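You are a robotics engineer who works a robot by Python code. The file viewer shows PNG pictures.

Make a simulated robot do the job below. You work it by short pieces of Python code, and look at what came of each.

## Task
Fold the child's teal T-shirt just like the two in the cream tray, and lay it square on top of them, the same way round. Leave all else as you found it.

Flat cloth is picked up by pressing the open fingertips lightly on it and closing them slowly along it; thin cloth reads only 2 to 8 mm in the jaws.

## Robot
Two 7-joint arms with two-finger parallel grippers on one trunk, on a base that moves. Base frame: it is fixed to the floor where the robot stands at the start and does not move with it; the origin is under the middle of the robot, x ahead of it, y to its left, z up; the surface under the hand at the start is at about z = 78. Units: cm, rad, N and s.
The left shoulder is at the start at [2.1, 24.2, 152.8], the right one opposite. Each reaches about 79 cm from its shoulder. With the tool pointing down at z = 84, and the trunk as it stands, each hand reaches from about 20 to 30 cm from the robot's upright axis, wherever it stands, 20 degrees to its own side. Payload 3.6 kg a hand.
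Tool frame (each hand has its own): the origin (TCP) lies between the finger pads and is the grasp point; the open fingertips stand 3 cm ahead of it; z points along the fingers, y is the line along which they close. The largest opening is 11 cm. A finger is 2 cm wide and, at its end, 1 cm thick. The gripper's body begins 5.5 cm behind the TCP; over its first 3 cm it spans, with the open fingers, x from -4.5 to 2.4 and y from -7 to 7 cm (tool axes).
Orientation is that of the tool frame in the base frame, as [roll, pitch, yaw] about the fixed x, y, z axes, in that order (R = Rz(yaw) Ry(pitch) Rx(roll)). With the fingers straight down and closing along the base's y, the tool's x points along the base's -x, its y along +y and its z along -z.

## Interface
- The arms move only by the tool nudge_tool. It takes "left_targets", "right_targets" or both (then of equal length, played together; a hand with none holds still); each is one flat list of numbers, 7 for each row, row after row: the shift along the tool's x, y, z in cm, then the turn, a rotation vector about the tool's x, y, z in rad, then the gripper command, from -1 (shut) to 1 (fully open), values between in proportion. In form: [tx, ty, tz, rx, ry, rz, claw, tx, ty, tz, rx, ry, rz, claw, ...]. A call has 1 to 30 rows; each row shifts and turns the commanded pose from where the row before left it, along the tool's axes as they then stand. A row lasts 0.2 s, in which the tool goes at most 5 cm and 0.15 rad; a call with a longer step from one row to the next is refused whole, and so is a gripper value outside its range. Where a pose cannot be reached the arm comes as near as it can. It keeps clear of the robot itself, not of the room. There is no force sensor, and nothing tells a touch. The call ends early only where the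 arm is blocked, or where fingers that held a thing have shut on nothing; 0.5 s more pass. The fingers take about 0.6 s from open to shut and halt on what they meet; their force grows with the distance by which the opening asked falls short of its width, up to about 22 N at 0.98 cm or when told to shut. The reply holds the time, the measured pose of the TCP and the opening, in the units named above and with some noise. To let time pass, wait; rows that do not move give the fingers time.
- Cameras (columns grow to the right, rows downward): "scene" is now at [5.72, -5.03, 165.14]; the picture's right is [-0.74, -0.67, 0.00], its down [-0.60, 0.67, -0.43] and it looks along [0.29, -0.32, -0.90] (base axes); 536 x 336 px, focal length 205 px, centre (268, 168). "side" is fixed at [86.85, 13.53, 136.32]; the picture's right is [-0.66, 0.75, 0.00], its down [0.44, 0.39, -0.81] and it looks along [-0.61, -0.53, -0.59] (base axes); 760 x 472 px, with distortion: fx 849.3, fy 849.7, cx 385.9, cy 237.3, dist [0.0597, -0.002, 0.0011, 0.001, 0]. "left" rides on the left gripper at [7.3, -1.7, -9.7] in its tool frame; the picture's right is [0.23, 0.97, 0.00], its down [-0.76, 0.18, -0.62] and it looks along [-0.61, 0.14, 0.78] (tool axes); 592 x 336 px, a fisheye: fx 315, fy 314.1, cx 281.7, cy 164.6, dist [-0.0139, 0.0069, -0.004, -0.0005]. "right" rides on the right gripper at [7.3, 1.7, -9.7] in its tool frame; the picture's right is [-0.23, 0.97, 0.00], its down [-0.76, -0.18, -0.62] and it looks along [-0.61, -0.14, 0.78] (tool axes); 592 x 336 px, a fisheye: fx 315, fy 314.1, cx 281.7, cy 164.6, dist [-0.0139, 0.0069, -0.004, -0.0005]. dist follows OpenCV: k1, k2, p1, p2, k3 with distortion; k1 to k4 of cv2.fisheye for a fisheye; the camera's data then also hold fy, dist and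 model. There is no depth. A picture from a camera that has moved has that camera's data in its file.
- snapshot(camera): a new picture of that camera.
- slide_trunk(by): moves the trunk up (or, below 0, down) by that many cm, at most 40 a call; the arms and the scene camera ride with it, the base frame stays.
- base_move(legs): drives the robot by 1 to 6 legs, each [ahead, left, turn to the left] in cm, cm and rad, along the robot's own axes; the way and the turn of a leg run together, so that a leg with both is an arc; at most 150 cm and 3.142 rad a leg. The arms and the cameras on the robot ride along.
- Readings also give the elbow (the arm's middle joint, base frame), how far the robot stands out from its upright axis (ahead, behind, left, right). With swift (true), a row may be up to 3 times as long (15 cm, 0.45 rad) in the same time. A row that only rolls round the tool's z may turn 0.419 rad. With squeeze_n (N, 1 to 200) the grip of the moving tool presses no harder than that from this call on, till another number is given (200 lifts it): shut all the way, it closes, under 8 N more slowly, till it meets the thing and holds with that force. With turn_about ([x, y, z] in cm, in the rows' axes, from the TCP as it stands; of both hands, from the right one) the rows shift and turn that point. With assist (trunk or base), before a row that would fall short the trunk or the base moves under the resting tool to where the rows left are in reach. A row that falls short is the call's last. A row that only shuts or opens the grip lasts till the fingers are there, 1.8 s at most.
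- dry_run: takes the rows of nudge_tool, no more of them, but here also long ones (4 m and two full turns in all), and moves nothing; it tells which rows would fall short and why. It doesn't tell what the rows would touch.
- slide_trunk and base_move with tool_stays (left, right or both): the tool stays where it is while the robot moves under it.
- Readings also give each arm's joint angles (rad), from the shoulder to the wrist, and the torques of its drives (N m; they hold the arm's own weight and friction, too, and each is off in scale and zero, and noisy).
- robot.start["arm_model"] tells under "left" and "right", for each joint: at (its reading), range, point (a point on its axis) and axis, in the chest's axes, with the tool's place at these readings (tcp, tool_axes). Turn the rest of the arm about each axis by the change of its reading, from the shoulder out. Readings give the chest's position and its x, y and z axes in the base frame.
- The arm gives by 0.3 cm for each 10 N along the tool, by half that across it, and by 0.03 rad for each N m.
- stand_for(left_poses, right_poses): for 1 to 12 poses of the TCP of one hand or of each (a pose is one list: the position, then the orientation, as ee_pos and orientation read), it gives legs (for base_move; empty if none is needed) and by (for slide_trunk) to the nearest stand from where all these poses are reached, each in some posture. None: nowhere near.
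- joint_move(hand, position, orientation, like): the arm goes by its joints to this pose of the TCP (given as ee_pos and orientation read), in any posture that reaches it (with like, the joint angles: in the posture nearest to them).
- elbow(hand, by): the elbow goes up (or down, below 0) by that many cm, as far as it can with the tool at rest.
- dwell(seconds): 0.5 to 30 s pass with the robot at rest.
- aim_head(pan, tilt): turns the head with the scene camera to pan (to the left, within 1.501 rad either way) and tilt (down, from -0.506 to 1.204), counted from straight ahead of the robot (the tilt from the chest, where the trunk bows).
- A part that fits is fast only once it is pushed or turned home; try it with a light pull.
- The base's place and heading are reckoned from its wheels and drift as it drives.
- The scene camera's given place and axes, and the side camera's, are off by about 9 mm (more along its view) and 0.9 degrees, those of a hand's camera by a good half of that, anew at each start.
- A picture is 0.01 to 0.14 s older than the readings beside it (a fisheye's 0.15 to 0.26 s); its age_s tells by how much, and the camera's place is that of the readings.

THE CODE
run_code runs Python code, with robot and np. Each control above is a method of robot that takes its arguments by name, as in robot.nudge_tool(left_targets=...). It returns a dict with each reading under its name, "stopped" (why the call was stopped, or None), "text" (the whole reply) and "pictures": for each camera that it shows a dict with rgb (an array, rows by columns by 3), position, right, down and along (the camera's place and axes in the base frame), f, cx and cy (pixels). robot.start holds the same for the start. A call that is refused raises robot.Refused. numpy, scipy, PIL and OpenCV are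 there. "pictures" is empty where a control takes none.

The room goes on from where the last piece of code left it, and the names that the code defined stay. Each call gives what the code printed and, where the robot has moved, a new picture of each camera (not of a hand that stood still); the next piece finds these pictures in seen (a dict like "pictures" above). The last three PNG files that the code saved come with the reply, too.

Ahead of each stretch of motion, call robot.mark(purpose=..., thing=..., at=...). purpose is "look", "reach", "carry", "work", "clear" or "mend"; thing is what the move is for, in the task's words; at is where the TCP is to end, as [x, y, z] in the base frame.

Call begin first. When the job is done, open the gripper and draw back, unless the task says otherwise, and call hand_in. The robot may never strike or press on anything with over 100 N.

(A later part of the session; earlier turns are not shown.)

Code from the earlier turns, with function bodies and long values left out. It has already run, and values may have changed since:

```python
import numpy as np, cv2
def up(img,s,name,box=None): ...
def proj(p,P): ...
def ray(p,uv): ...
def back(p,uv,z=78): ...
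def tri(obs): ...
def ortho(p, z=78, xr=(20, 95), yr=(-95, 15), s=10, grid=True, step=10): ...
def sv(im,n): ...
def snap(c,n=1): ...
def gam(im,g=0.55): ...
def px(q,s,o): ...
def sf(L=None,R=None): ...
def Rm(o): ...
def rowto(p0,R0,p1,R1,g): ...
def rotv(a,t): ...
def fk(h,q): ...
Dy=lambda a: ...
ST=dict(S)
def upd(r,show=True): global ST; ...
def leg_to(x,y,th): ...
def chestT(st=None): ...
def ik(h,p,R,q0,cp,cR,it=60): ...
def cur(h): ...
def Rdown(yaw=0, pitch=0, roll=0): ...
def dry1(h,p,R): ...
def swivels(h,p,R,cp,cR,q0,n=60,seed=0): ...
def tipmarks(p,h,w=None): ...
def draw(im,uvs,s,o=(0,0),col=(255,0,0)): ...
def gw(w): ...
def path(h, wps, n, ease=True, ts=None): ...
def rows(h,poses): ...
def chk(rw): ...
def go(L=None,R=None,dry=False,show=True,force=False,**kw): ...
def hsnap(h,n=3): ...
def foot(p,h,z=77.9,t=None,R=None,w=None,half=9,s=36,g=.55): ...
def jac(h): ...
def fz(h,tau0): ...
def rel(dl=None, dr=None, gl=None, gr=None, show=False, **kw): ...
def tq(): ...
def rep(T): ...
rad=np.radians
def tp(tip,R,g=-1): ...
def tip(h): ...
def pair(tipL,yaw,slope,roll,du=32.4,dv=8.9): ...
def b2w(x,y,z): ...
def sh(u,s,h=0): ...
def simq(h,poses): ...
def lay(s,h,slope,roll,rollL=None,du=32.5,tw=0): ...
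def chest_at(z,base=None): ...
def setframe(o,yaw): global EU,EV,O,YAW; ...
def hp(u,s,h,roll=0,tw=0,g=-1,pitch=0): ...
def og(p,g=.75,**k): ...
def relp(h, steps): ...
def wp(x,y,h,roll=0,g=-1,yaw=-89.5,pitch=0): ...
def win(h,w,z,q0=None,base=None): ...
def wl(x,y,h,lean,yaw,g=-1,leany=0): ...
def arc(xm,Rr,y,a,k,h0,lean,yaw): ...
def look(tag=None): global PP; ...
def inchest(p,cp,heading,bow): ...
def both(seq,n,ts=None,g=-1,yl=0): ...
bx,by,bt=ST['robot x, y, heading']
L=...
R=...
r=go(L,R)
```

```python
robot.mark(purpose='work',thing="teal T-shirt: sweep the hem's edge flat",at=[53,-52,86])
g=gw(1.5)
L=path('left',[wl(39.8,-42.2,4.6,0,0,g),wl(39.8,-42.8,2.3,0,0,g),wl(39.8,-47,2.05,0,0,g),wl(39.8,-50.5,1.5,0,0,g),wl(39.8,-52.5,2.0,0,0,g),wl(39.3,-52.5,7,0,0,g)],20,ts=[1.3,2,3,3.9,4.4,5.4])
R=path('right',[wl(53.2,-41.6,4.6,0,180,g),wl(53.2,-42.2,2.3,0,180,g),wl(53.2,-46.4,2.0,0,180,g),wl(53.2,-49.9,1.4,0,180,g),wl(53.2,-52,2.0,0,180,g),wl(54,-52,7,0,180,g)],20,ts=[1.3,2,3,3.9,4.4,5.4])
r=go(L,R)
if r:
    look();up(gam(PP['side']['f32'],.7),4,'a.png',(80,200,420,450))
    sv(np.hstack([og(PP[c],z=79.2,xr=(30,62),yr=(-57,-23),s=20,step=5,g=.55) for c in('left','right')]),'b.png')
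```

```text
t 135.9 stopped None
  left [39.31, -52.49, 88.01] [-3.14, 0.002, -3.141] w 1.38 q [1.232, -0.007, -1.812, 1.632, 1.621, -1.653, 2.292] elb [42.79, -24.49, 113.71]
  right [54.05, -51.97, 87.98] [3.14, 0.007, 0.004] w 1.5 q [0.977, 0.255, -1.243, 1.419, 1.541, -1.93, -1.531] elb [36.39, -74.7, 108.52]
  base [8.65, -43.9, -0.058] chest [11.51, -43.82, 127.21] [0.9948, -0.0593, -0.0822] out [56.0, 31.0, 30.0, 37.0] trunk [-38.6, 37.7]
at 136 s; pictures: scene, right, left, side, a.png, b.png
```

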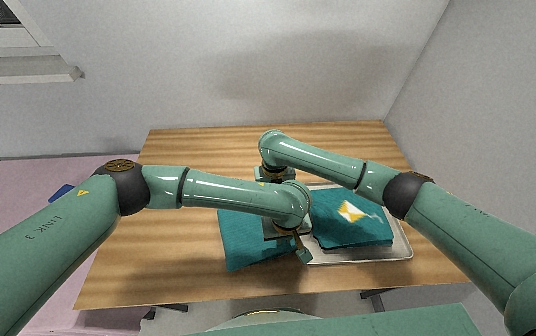

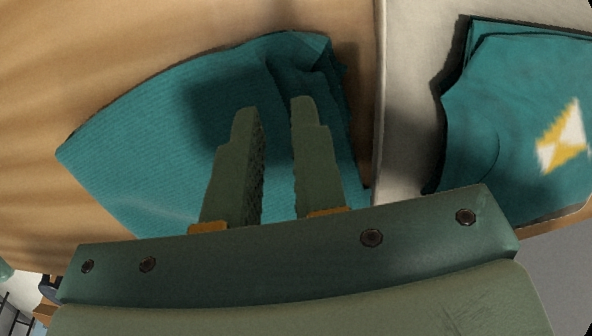

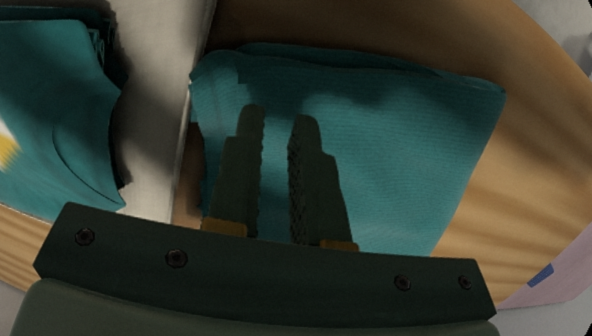

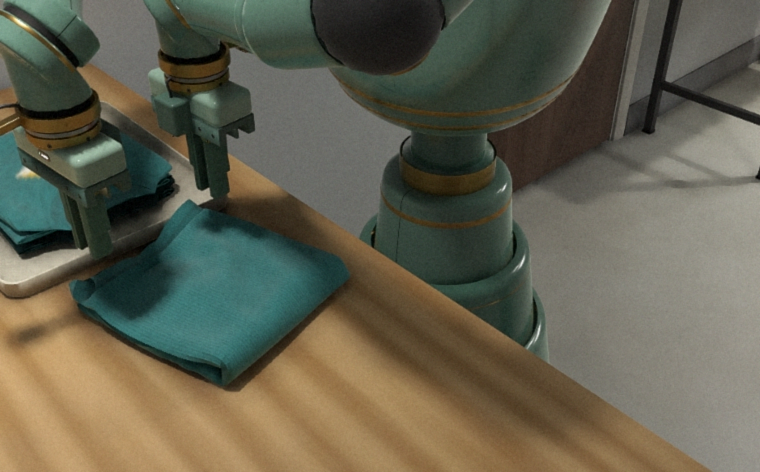

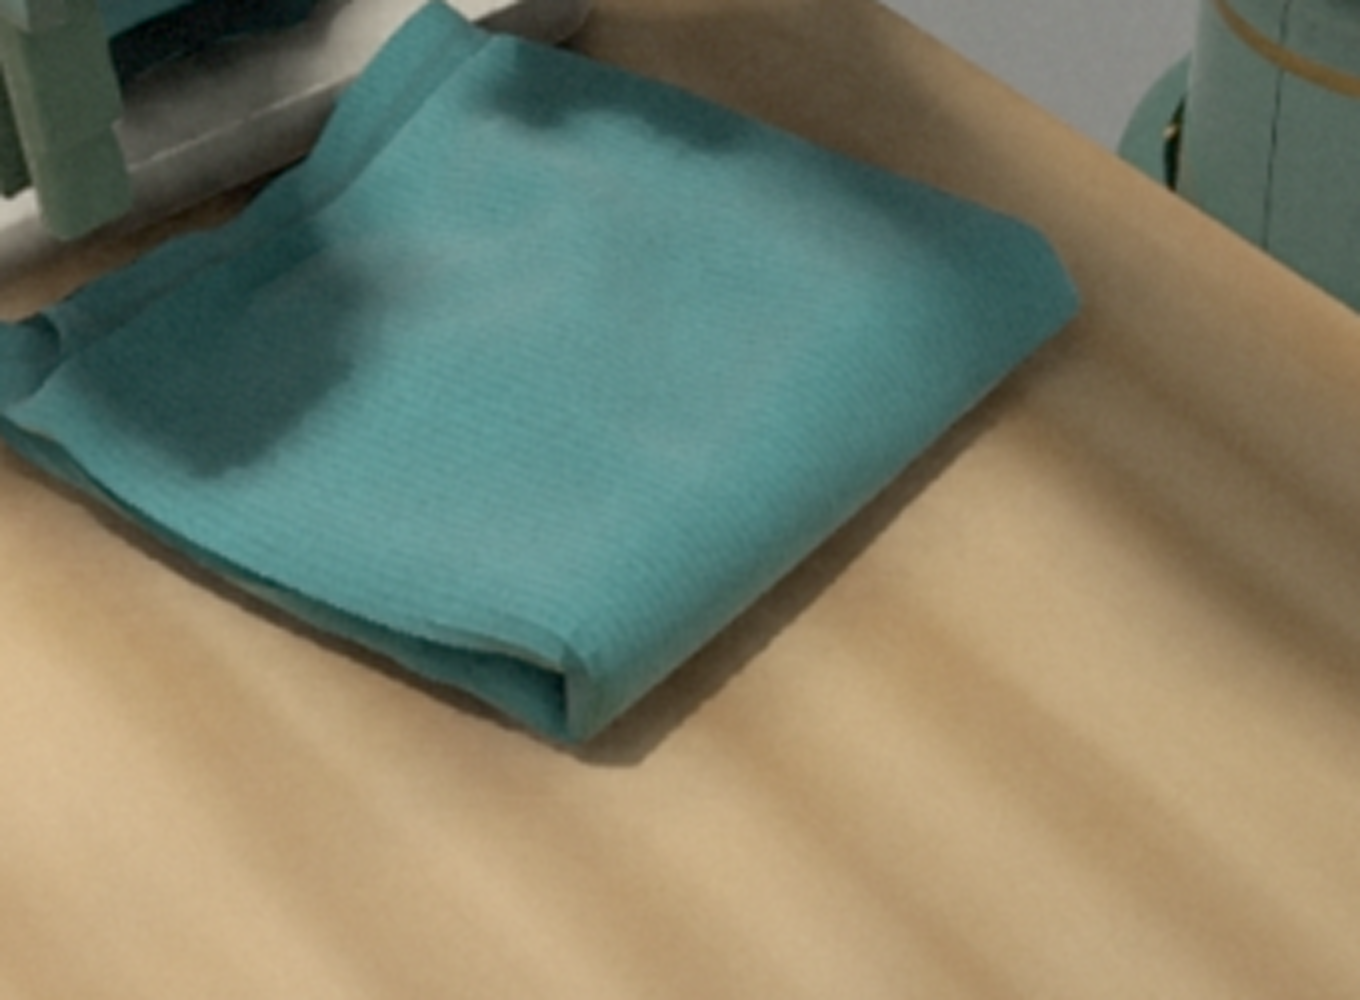

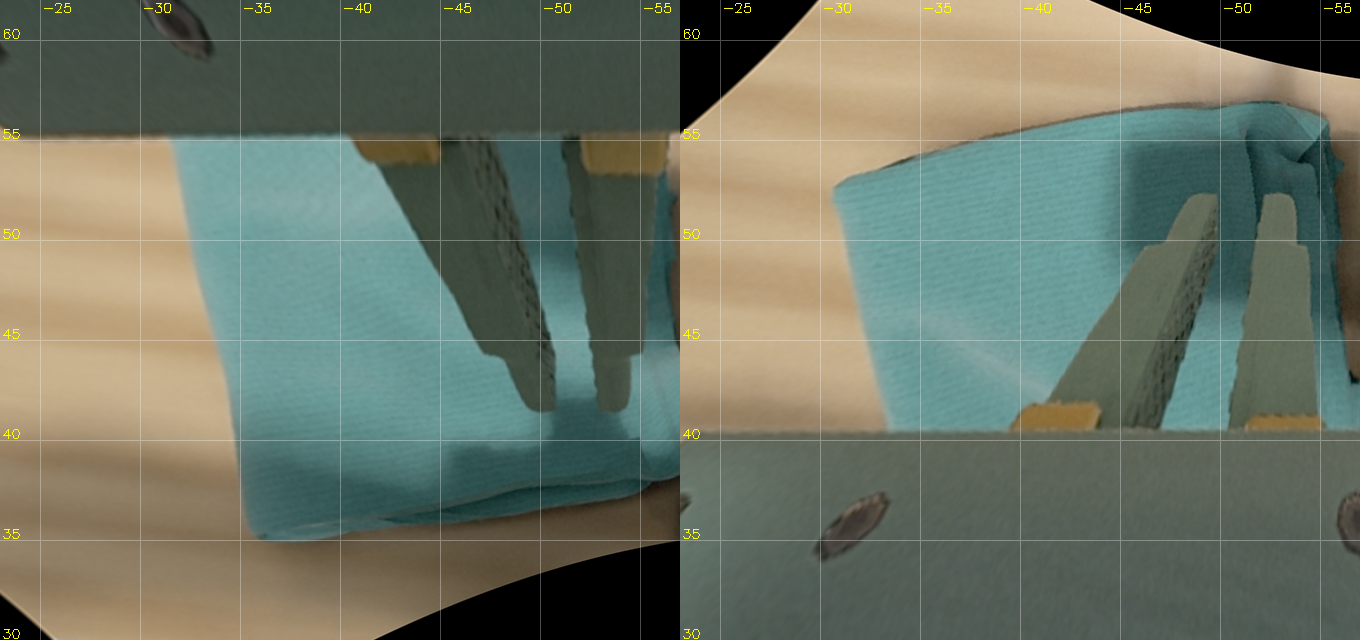

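```python
robot.mark(purpose='reach',thing="folded teal T-shirt: both corners of its fold",at=[37.3,-36.8,82])
g=gw(3.4)
L=path('left',[wl(41,-39,7.5,0,-40,g),wl(47,-30,7.5,0,-105,g),wl(52.0,-32.5,6.5,0,-169,g)],28,ts=[1,2.2,3.4])
R=path('right',[wl(52,-54,8,0,140,g),wl(42,-52,8,0,75,g),wl(37.2,-36.5,6.5,0,11,g)],28,ts=[1,2.2,3.4])
simq('right',R)
r=go(L,R)
if r:
    look();up(gam(PP['side']['f32'],.7),4,'a.png',(50,170,390,420))
    sv(np.hstack([og(PP[c],z=79.4,xr=(30,62),yr=(-62,-28),s=20,step=5,g=.55) for c in('left','right')]),'b.png')
    sv(np.hstack([og(PP[c],z=79.4,xr=(30,62),yr=(-62,-28),s=20,step=5) for c in('scene','side')]),'c.png')
```

```text
right 4 [ 53.7 -53.1  88.5] [ 0.98  0.3  -1.24  1.47  1.56 -1.95 -1.27] 0.0 [ 36. -76. 109.]
right 8 [ 52.5 -53.9  89. ] [ 0.97  0.34 -1.24  1.55  1.58 -1.96 -0.89] 0.0 [ 36. -77. 109.]
right 12 [ 49.3 -53.7  89. ] [ 0.94  0.39 -1.27  1.69  1.58 -1.99 -0.29] 0.0 [ 35. -79. 108.]
right 16 [ 43.4 -52.6  89. ] [ 0.9   0.43 -1.35  1.89  1.57 -2.04  0.47] 0.0 [ 33. -80. 107.]
right 20 [ 40.1 -49.5  88.8] [ 0.89  0.36 -1.41  1.94  1.56 -2.08  1.15] 0.0 [ 34. -78. 106.]
right 24 [ 38.1 -42.9  88.2] [ 0.87  0.16 -1.47  1.82  1.53 -2.11  1.71] 0.0 [ 34. -71. 105.]
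right 28 [ 37.2 -36.5  87.5] [ 0.85 -0.04 -1.49  1.64  1.49 -2.1   2.05] 0.0 [ 34. -65. 105.]
t 141.9 stopped None
  left [52.05, -32.53, 87.52] [-3.136, 0.002, 0.188] w 3.38 q [1.279, 0.552, -1.738, 1.682, 1.635, -1.501, -1.239] elb [41.6, -7.5, 116.39]
  right [37.19, -36.42, 87.51] [3.138, 0.002, -2.953] w 3.41 q [0.843, -0.04, -1.489, 1.637, 1.48, -2.1, 2.054] elb [33.81, -65.19, 104.81]
  base [8.65, -43.9, -0.058] chest [11.49, -43.8, 127.23] [0.9949, -0.0594, -0.0819] out [52.0, 31.0, 45.0, 30.0] trunk [-38.6, 37.7]
at 142 s; pictures: scene, right, left, side, a.png, b.png, c.png
```

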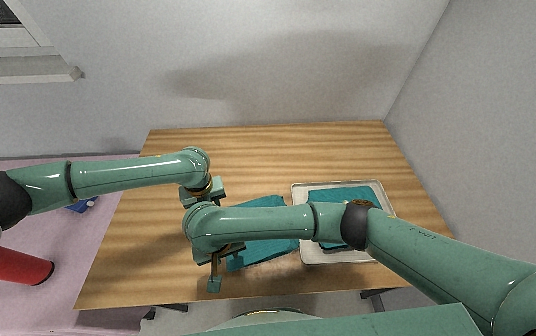

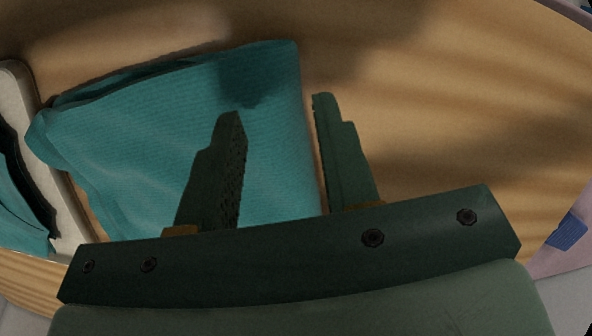

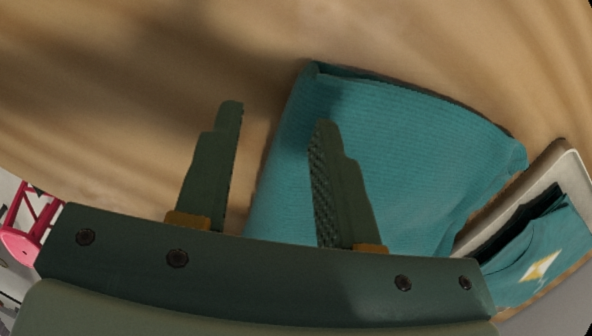

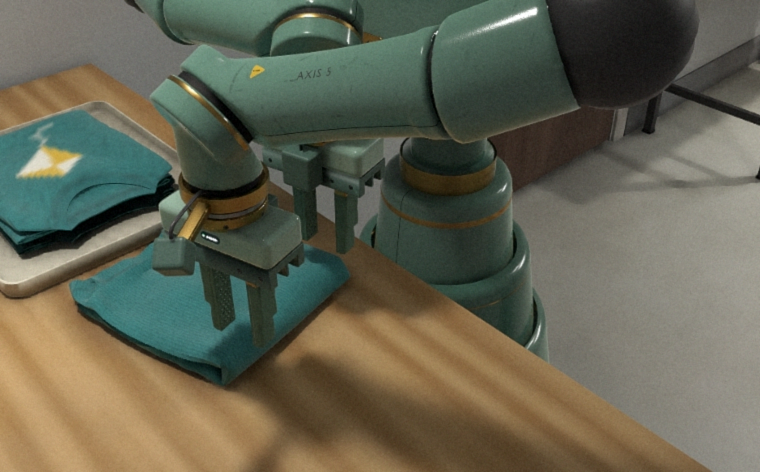

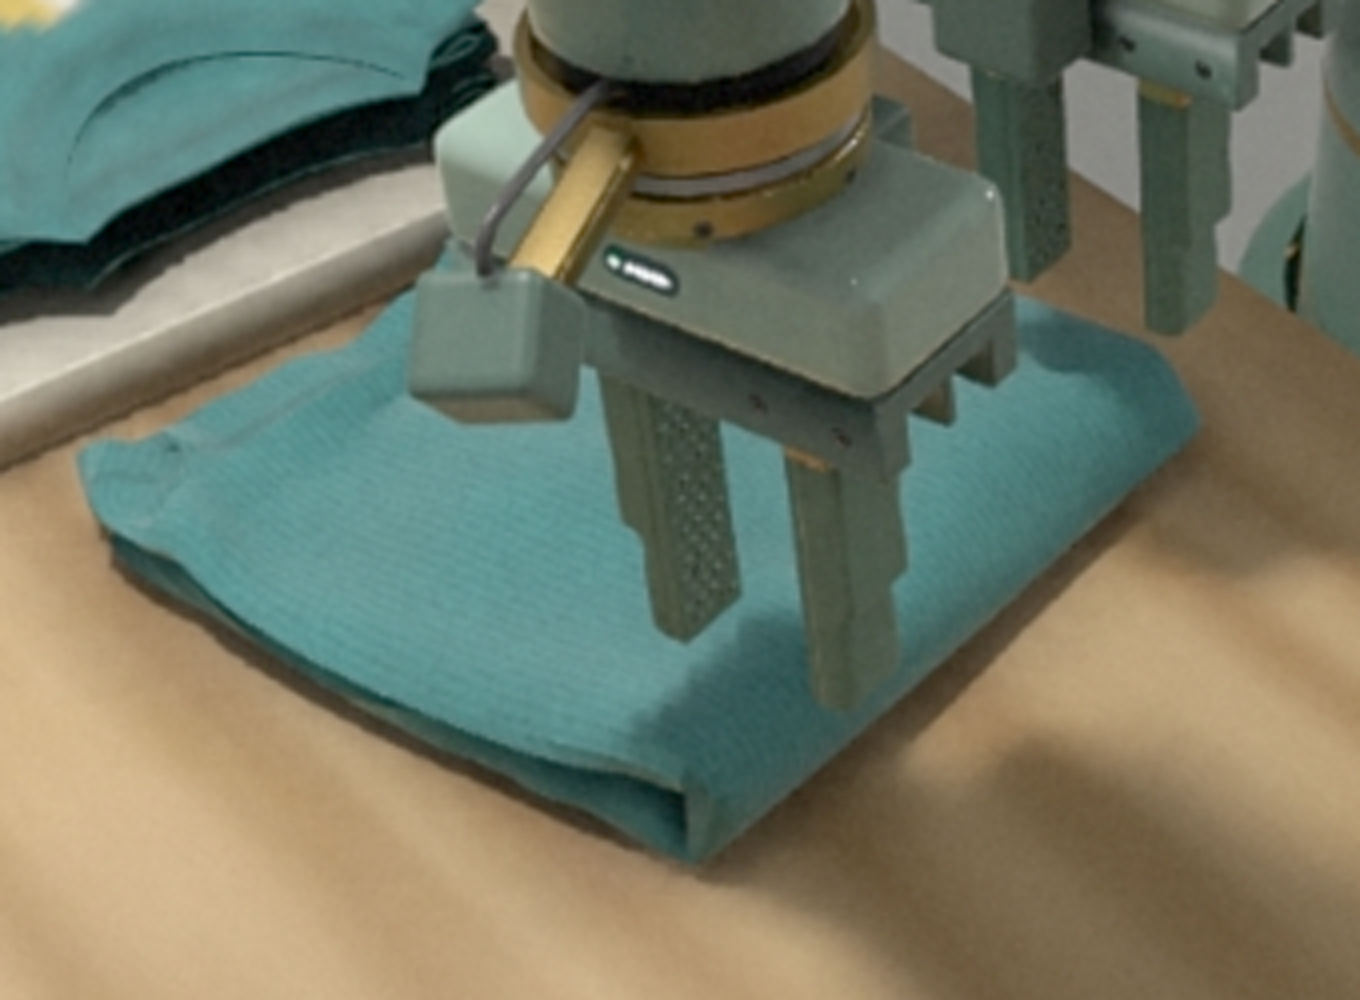

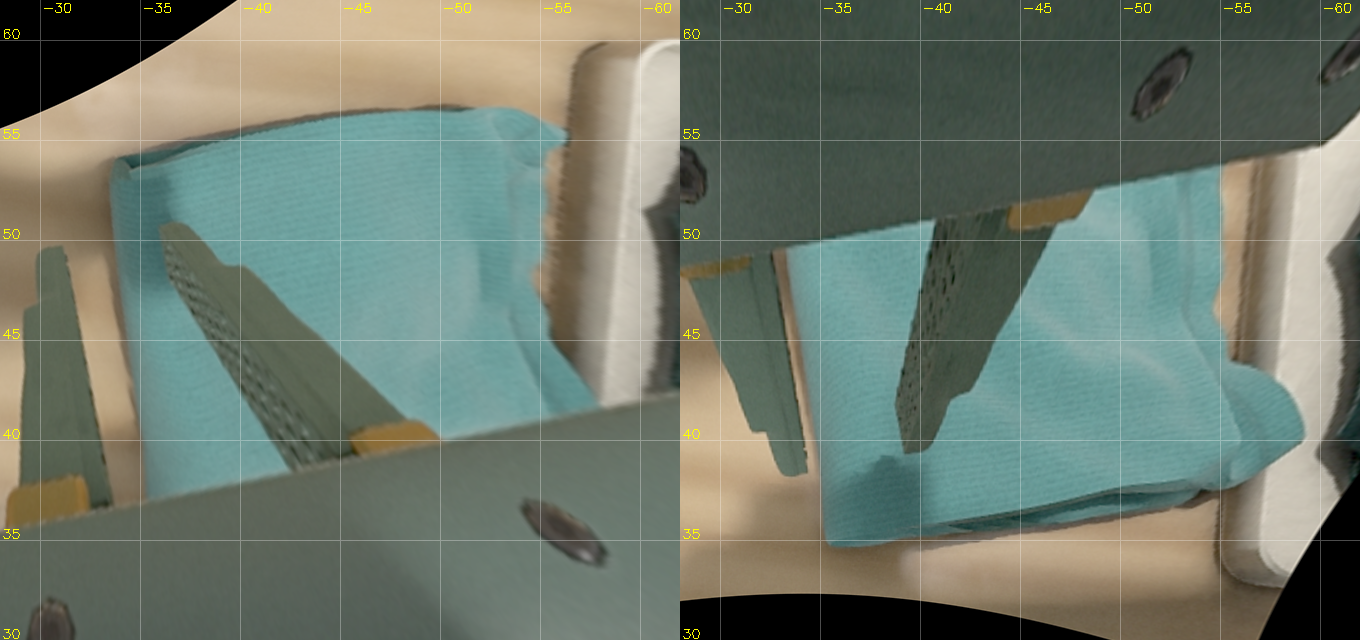

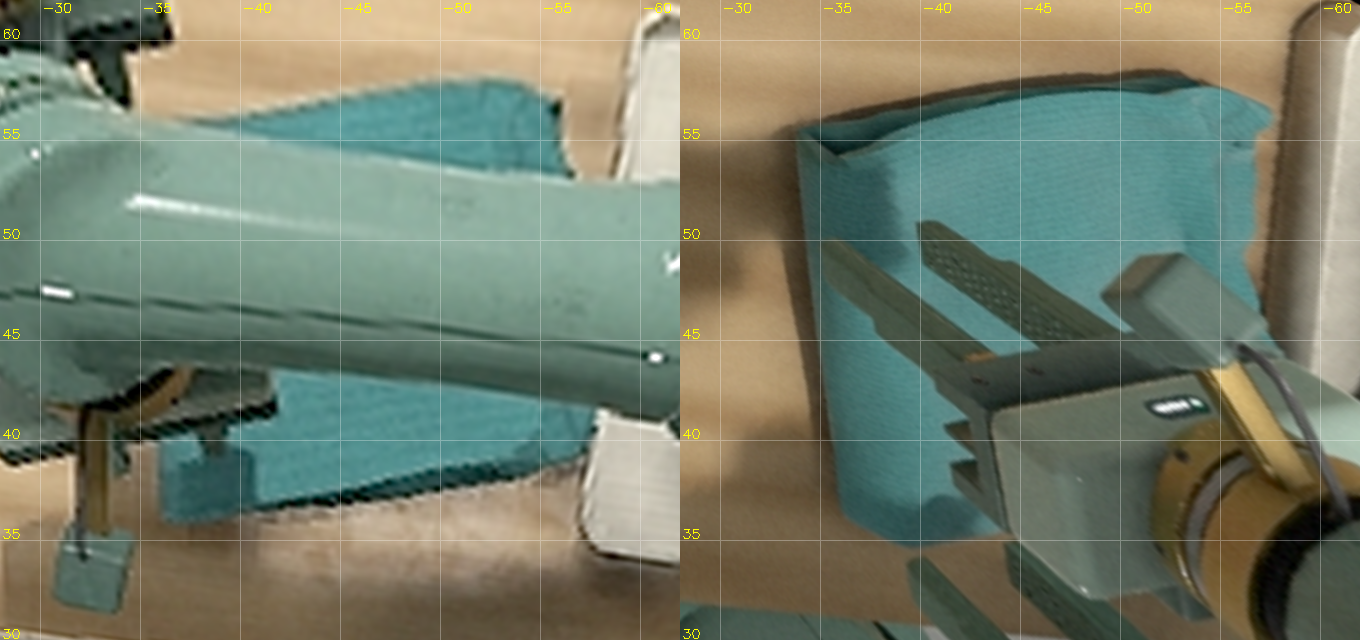

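```python
g=gw(3.05)
L=path('left',[wl(52.4,-35.6,4,0,-172,g),wl(52.4,-35.6,1.5,0,-172,g)],8,ts=[1,2])
R=path('right',[wl(36.9,-37.0,4,0,8,g),wl(36.9,-37.0,1.5,0,8,g)],8,ts=[1,2])
r=go(L,R,show=False);T0=tq();rep(T0)
rel([[0,0,-.4],[0,0,-.35]],[[0,0,-.4],[0,0,-.35]]);rep(T0)
P18={h:hsnap(h) for h in('left','right')}
up(np.hstack([gam(P18[h]['f32'])[20:240,170:400] for h in P18]),3.2,'a.png')
```

```text
144.0 [('left', [52.39, -35.57, 82.5], 3.07, (-0.0, array([-0., -0., -0.]))), ('right', [36.86, -37.01, 82.53], 2.82, (-0.0, array([-0., -0., -0.])))]
145.3 [('left', [52.35, -35.59, 81.9], 3.07, (4.0, array([-0.2,  0.6,  4.4]))), ('right', [36.91, -36.97, 81.89], 3.1, (3.7, array([-1.5, -1.9,  6.1])))]
at 145 s; pictures: scene, right, left, side, a.png
```

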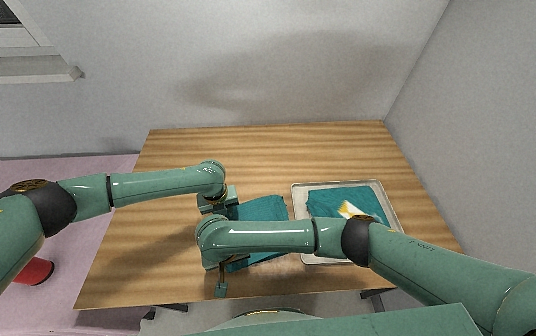

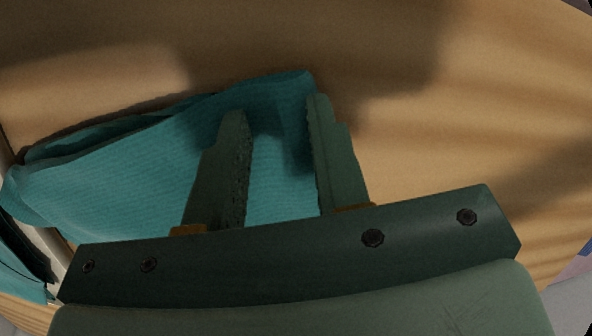

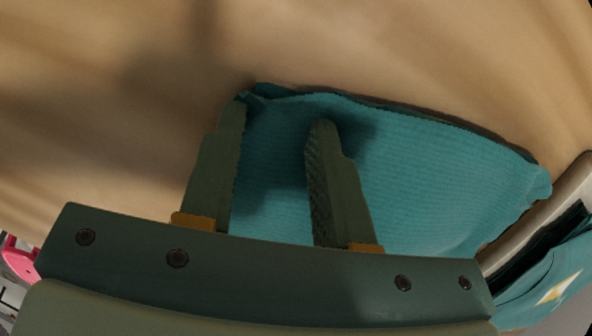

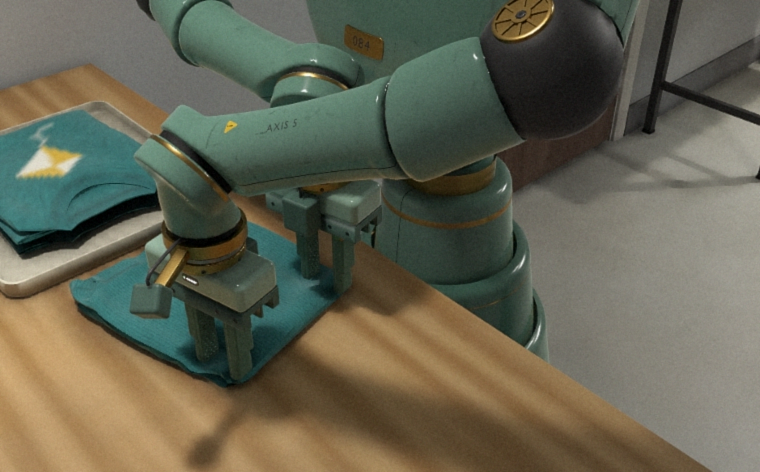

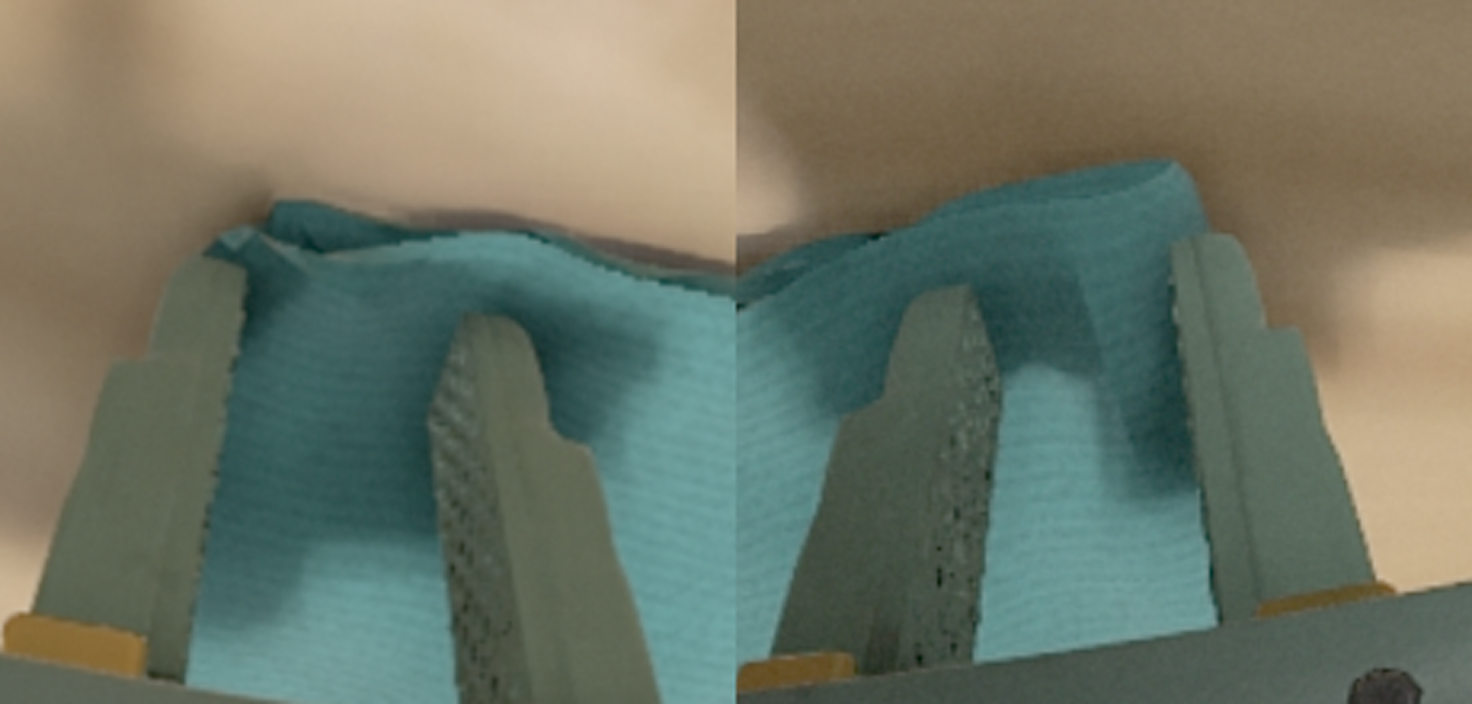

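```python
n=6
g=[gw(w) for w in np.linspace(3.05,0,n+1)[1:]]+[-1]
d=[[0.14*1.0/n,-1.0/n,-.02]]*n+[[0,0,0]]
rel(d,d,g,g);rep(T0)
P19={h:hsnap(h) for h in('left','right')}
up(np.hstack([gam(P19[h]['f32'])[20:240,170:400] for h in P19]),3.2,'a.png')
up(gam(snap('side',3)['f32'],.6),6,'b.png',(160,240,380,400))
```

```text
147.2 [('left', [52.52, -36.53, 81.83], 0.83, (2.9, array([-3. ,  4.4,  8.1]))), ('right', [37.0, -37.95, 81.88], 0.74, (7.6, array([-1.1,  0. ,  8. ])))]
at 148 s; pictures: scene, right, left, side, a.png, b.png
```

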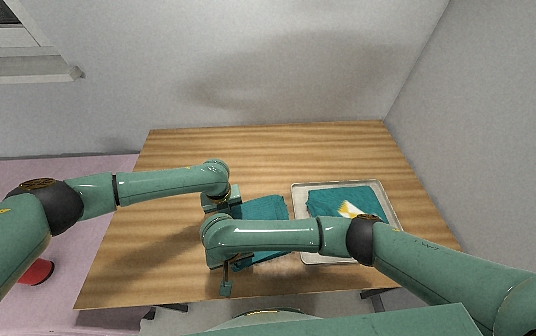

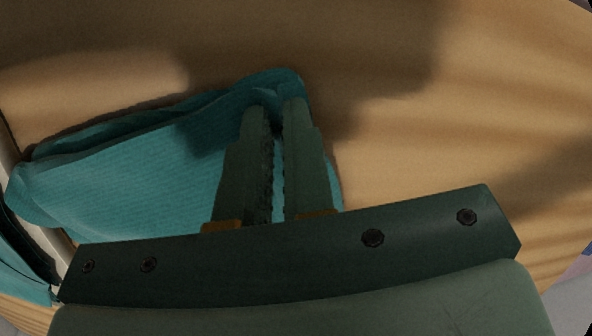

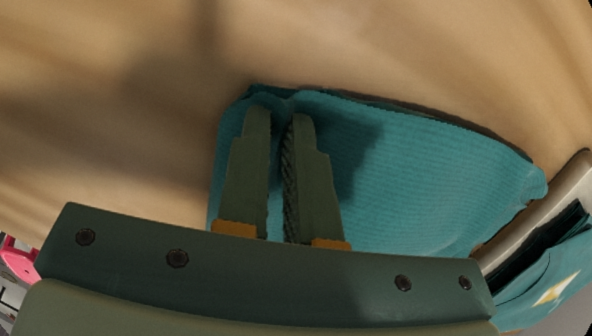

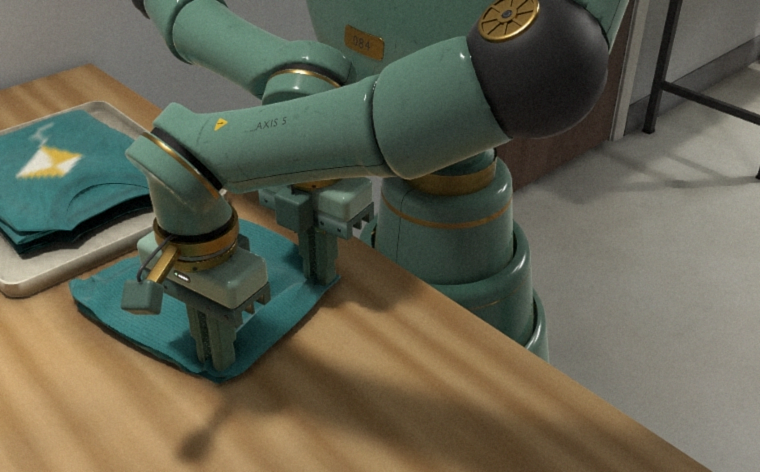

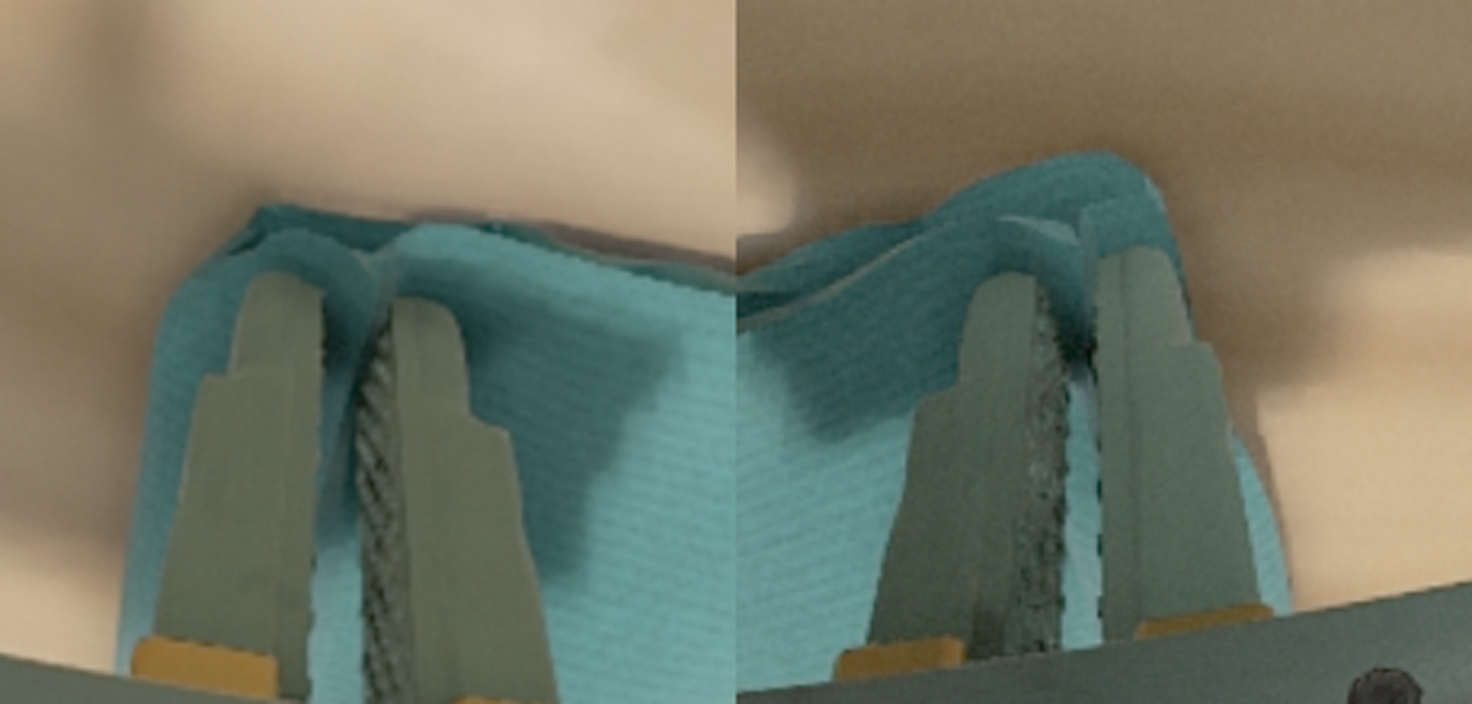

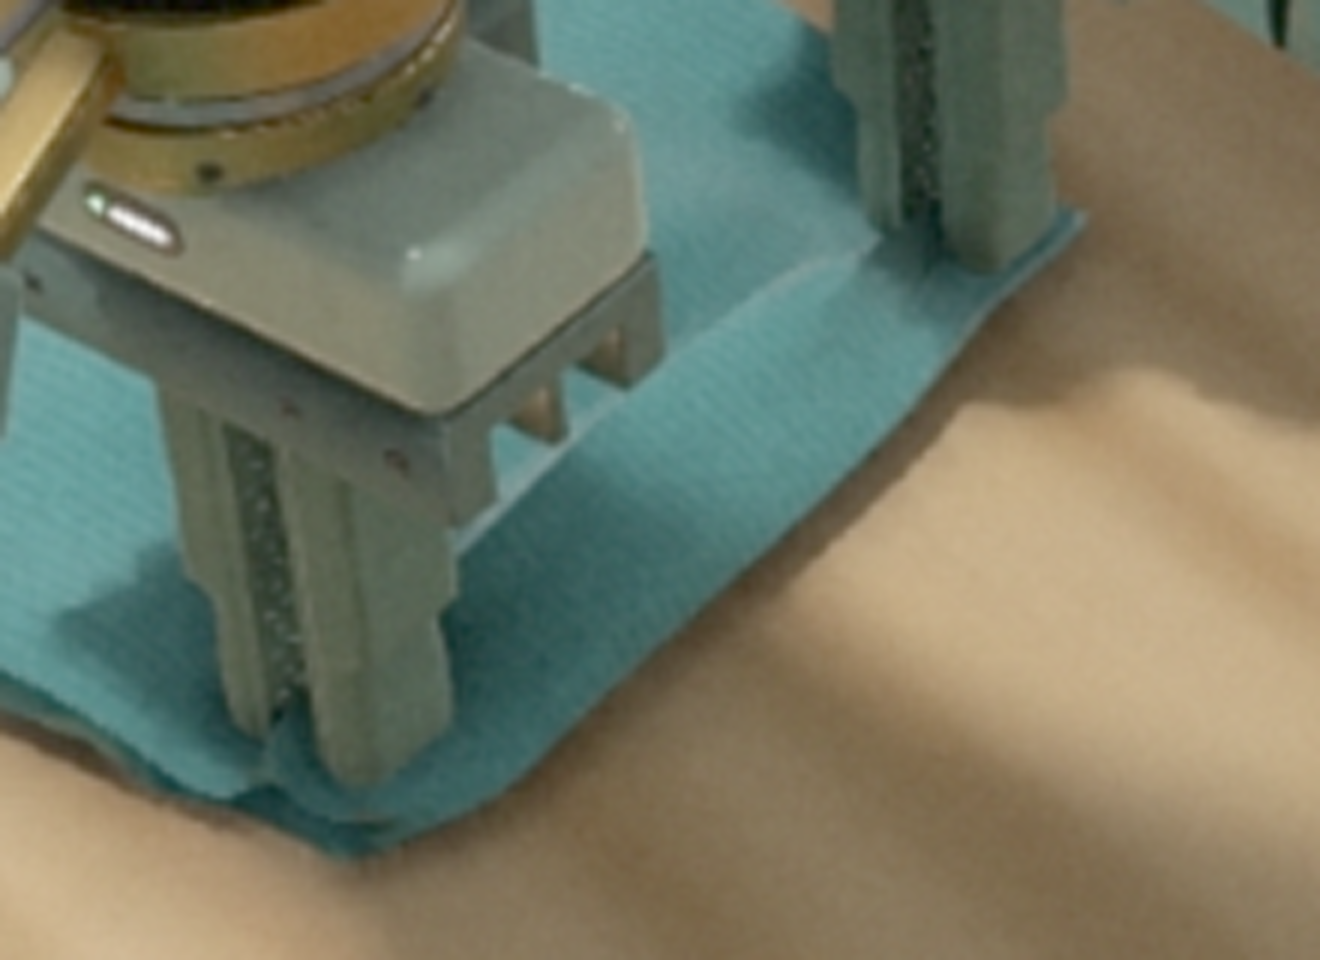

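```python
def chest_gap(P,cp,cR):
    l=cR.T@(np.array(P)-cp);a=np.interp(l[2],[-48,-38,-27,-20,5,12],[7,12.5,14.4,15.5,15.5,10]);b=np.interp(l[2],[-48,-36,-23,12],[10,16.6,19.9,20.4])
    if l[2]<-50: return 30
    r=np.hypot(l[0],l[1]);c,s=abs(l[0])/r,abs(l[1])/r
    return r-1/((c/a)**2.5+(s/b)**2.5)**.4
def camgap(h,w,cp,cR): return chest_gap(w[0]+w[1]@np.array([7.3,-1.7 if h=='left' else 1.7,-9.7]),cp,cR)
b0=[9.07,-18.96,-.055]
print('refused',camgap('left',wl(37.6,-11.3,7.5,0,0),*chest_at(117.7,b0)),'ok',camgap('left',wl(38.4,-14.5,4.8,0,0),*chest_at(117.7,b0)),camgap('left',wl(38.5,-14.5,14,0,0),*chest_at(127.2,b0)))
# the stack, top shirt (hand-camera frame of the start)
SC=np.array([45.3,-86.6]);SY=rad(-3.4);SE=np.array([np.sin(-SY),np.cos(SY)]);SX=np.array([np.cos(SY),np.sin(SY)])  # fold middle; SE toward collar; SX away from me
def place(s,z,lean,c=0,half=7.8,g=-1):
    m=SC+s*SE+c*SX;out=[]
    for sg,yaw in((1,180),(-1,0)):
        p=m+sg*half*SX;out.append(tp([p[0],p[1],z],rotv([0,0,1],SY)@rotv([1,0,0],rad(lean))@Rdown(rad(yaw)),g))
    return out
KP=[place(28,106,0),place(16,100,5),place(7,91,14),place(1,83,22)]
def score(base,z):
    cp,cR=chest_at(z,base);m=[];info=[]
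    qL=np.array(ST['left_joint angles']);qR=np.array(ST['right_joint angles'])
    for wl_,wr_ in KP:
        qL,eL,elL=ik('left',wl_[0],wl_[1],qL,cp,cR,25);qR,eR,elR=ik('right',wr_[0],wr_[1],qR,cp,cR,25)
        if max(eL,eR)>.1: return None
        m+=[camgap('right',wr_,cp,cR)-4.2,(qL[3]-.45)*10,(qL[1]+.4)*15,(qR[1]+.4)*15,(2.51-qR[3])*15,elR[1]-(-104.5-.125*elR[0])-8,(3-abs(qR[6]))*10,(2.7-abs(qR[5]))*10]
    return round(min(m),1),int(np.argmin(m))%8
res=[]
for bx in(2,5,8):
  for by in(-60,-64,-68):
    for th in(-10,-18,-26):
      for z in(118,126,134):
        s=score([bx,by,rad(th)],z)
        if s:res.append((s,bx,by,th,z))
res.sort(reverse=True);print(res[:12])
```

```text
refused 3.0766735063445836 ok 4.08870760690052 5.446812001641204
[]
at 148 s; pictures: none, as the robot has not moved
```

```python
def detail(base,z,KP):
    cp,cR=chest_at(z,base);out=[]
    qL=np.array(ST['left_joint angles']);qR=np.array(ST['right_joint angles'])
    for a,b in KP:
        qL,eL,elL=ik('left',a[0],a[1],qL,cp,cR,50);qR,eR,elR=ik('right',b[0],b[1],qR,cp,cR,50)
        m=dict(cam=camgap('right',b,cp,cR)-4.0,L4=(qL[3]-.4)*10,L2=(qL[1]+.4)*15,R2=(qR[1]+.4)*15,R4=(2.51-qR[3])*15,wall=elR[1]-(-104.5-.125*elR[0])-7,R7=(3-abs(qR[6]))*10,R6=(2.8-abs(qR[5]))*10)
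        if eL>.1:m['eL']=-eL
        if eR>.1:m['eR']=-eR
        k=min(m,key=m.get);out.append('%s %.1f'%(k,m[k]))
    return out
KP=[place(28,106,0),place(16,100,5),place(7,91,12),place(1.5,83,12),place(1,83,22)]
for base in([5,-58,-8],[5,-64,-8],[5,-64,-18],[8,-64,-18],[8,-68,-18],[8,-68,-26],[9,-62,-33]):
  for z in(118,126,136):
    print(base,z,detail([base[0],base[1],rad(base[2])],z,KP))
```

```text
[5, -58, -8] 118 ['cam 1.3', 'cam 3.5', 'eL -16.6', 'eL -31.3', 'eL -35.4']
[5, -58, -8] 126 ['R6 3.9', 'wall 3.4', 'eL -24.4', 'eL -30.8', 'eL -34.9']
[5, -58, -8] 136 ['R6 4.5', 'L2 1.8', 'eL -17.2', 'eL -26.1', 'eL -30.6']
[5, -64, -8] 118 ['cam 1.7', 'cam 2.1', 'wall -5.6', 'eL -17.9', 'eL -24.6']
[5, -64, -8] 126 ['R6 3.6', 'wall 3.2', 'eL -7.7', 'eL -22.9', 'eL -27.1']
[5, -64, -8] 136 ['R2 4.1', 'wall 3.4', 'eL -14.3', 'eL -20.1', 'eL -24.6']
[5, -64, -18] 118 ['R2 0.6', 'cam 2.0', 'wall -3.9', 'wall -2.8', 'eL -13.3']
[5, -64, -18] 126 ['R2 1.0', 'R6 3.2', 'wall -1.1', 'eL -12.6', 'eL -16.8']
[5, -64, -18] 136 ['R2 1.4', 'wall 4.8', 'L4 -2.5', 'eL -7.9', 'eL -11.5']
[8, -64, -18] 118 ['cam -1.9', 'cam -0.8', 'wall -4.7', 'wall -3.7', 'eL -9.7']
[8, -64, -18] 126 ['cam 0.9', 'cam 1.9', 'wall -2.0', 'eL -8.5', 'eL -18.4']
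[8, -64, -18] 136 ['R2 1.9', 'cam 4.1', 'wall -2.0', 'eL -13.2', 'eL -17.7']
[8, -68, -18] 118 ['eR -3.4', 'cam -1.8', 'wall -8.6', 'wall -12.2', 'wall -13.8']
[8, -68, -18] 126 ['eR -2.7', 'cam 1.0', 'wall -6.5', 'wall -8.6', 'wall -10.2']
[8, -68, -18] 136 ['eR -1.2', 'wall 3.1', 'wall -4.6', 'eL -8.9', 'eL -13.4']
[8, -68, -26] 118 ['eR -8.7', 'cam -2.2', 'wall -10.0', 'wall -13.9', 'wall -16.2']
[8, -68, -26] 126 ['eR -8.9', 'cam 0.5', 'wall -7.9', 'wall -10.3', 'wall -12.0']
[8, -68, -26] 136 ['eR -7.9', 'cam 2.7', 'wall -4.8', 'wall -5.8', 'wall -7.4']
[9, -62, -33] 118 ['eR -5.3', 'cam -1.7', 'wall -6.8', 'wall -8.6', 'wall -9.5']
[9, -62, -33] 126 ['eR -4.9', 'cam 1.1', 'wall -2.7', 'wall -2.9', 'wall -3.7']
[9, -62, -33] 136 ['eR -2.9', 'cam 3.3', 'wall 1.1', 'eL -2.3', 'eL -5.4']
at 148 s; pictures: none, as the robot has not moved
```

```python
robot.mark(purpose='carry',thing="folded teal T-shirt to the stack in the cream tray",at=[37.6,-86,85.5])
def duo(mx,my,h,yaw,lean=0,half=7.8,g=-1):
    out=[];a=rad(yaw)
    for sg,y0 in((1,180),(-1,0)):
        out.append(tp([mx+sg*half*np.cos(a),my+sg*half*np.sin(a),78+h],rotv([0,0,1],a)@rotv([1,0,0],rad(lean))@Rdown(rad(y0)),g))
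    return out
def two(W,n,ts=None): return path('left',[w[0] for w in W],n,ts=ts),path('right',[w[1] for w in W],n,ts=ts)
L,R=two([duo(45,-37.5,4,5.5),duo(46.8,-40,14,2),duo(48.5,-44,29,-1)],22,ts=[1,2.6,4.6])
r=go(L,R)
if r:
    look();up(gam(PP['side']['f32'],.6),2.6,'a.png',(0,0,480,420))
    up(np.hstack([gam(PP[h]['f32'])[0:250,150:420] for h in('left','right')]),2.8,'b.png')
```

```text
t 152.4 stopped None
  left [56.26, -44.27, 109.8] [-3.138, 0.0, -0.014] w 0.48 q [1.716, 0.236, -1.602, 1.489, 2.243, -1.901, -1.234] elb [46.01, -17.19, 128.99]
  right [40.68, -43.86, 109.82] [-3.14, 0.002, 3.122] w 0.67 q [1.477, 0.155, -1.356, 1.993, 2.314, -2.285, 2.599] elb [42.71, -71.89, 122.19]
  base [8.65, -43.9, -0.058] chest [11.52, -43.83, 127.24] [0.9949, -0.0593, -0.0821] out [58.0, 31.0, 35.0, 33.0] trunk [-38.6, 37.7]
at 153 s; pictures: scene, right, left, side, a.png, b.png
```

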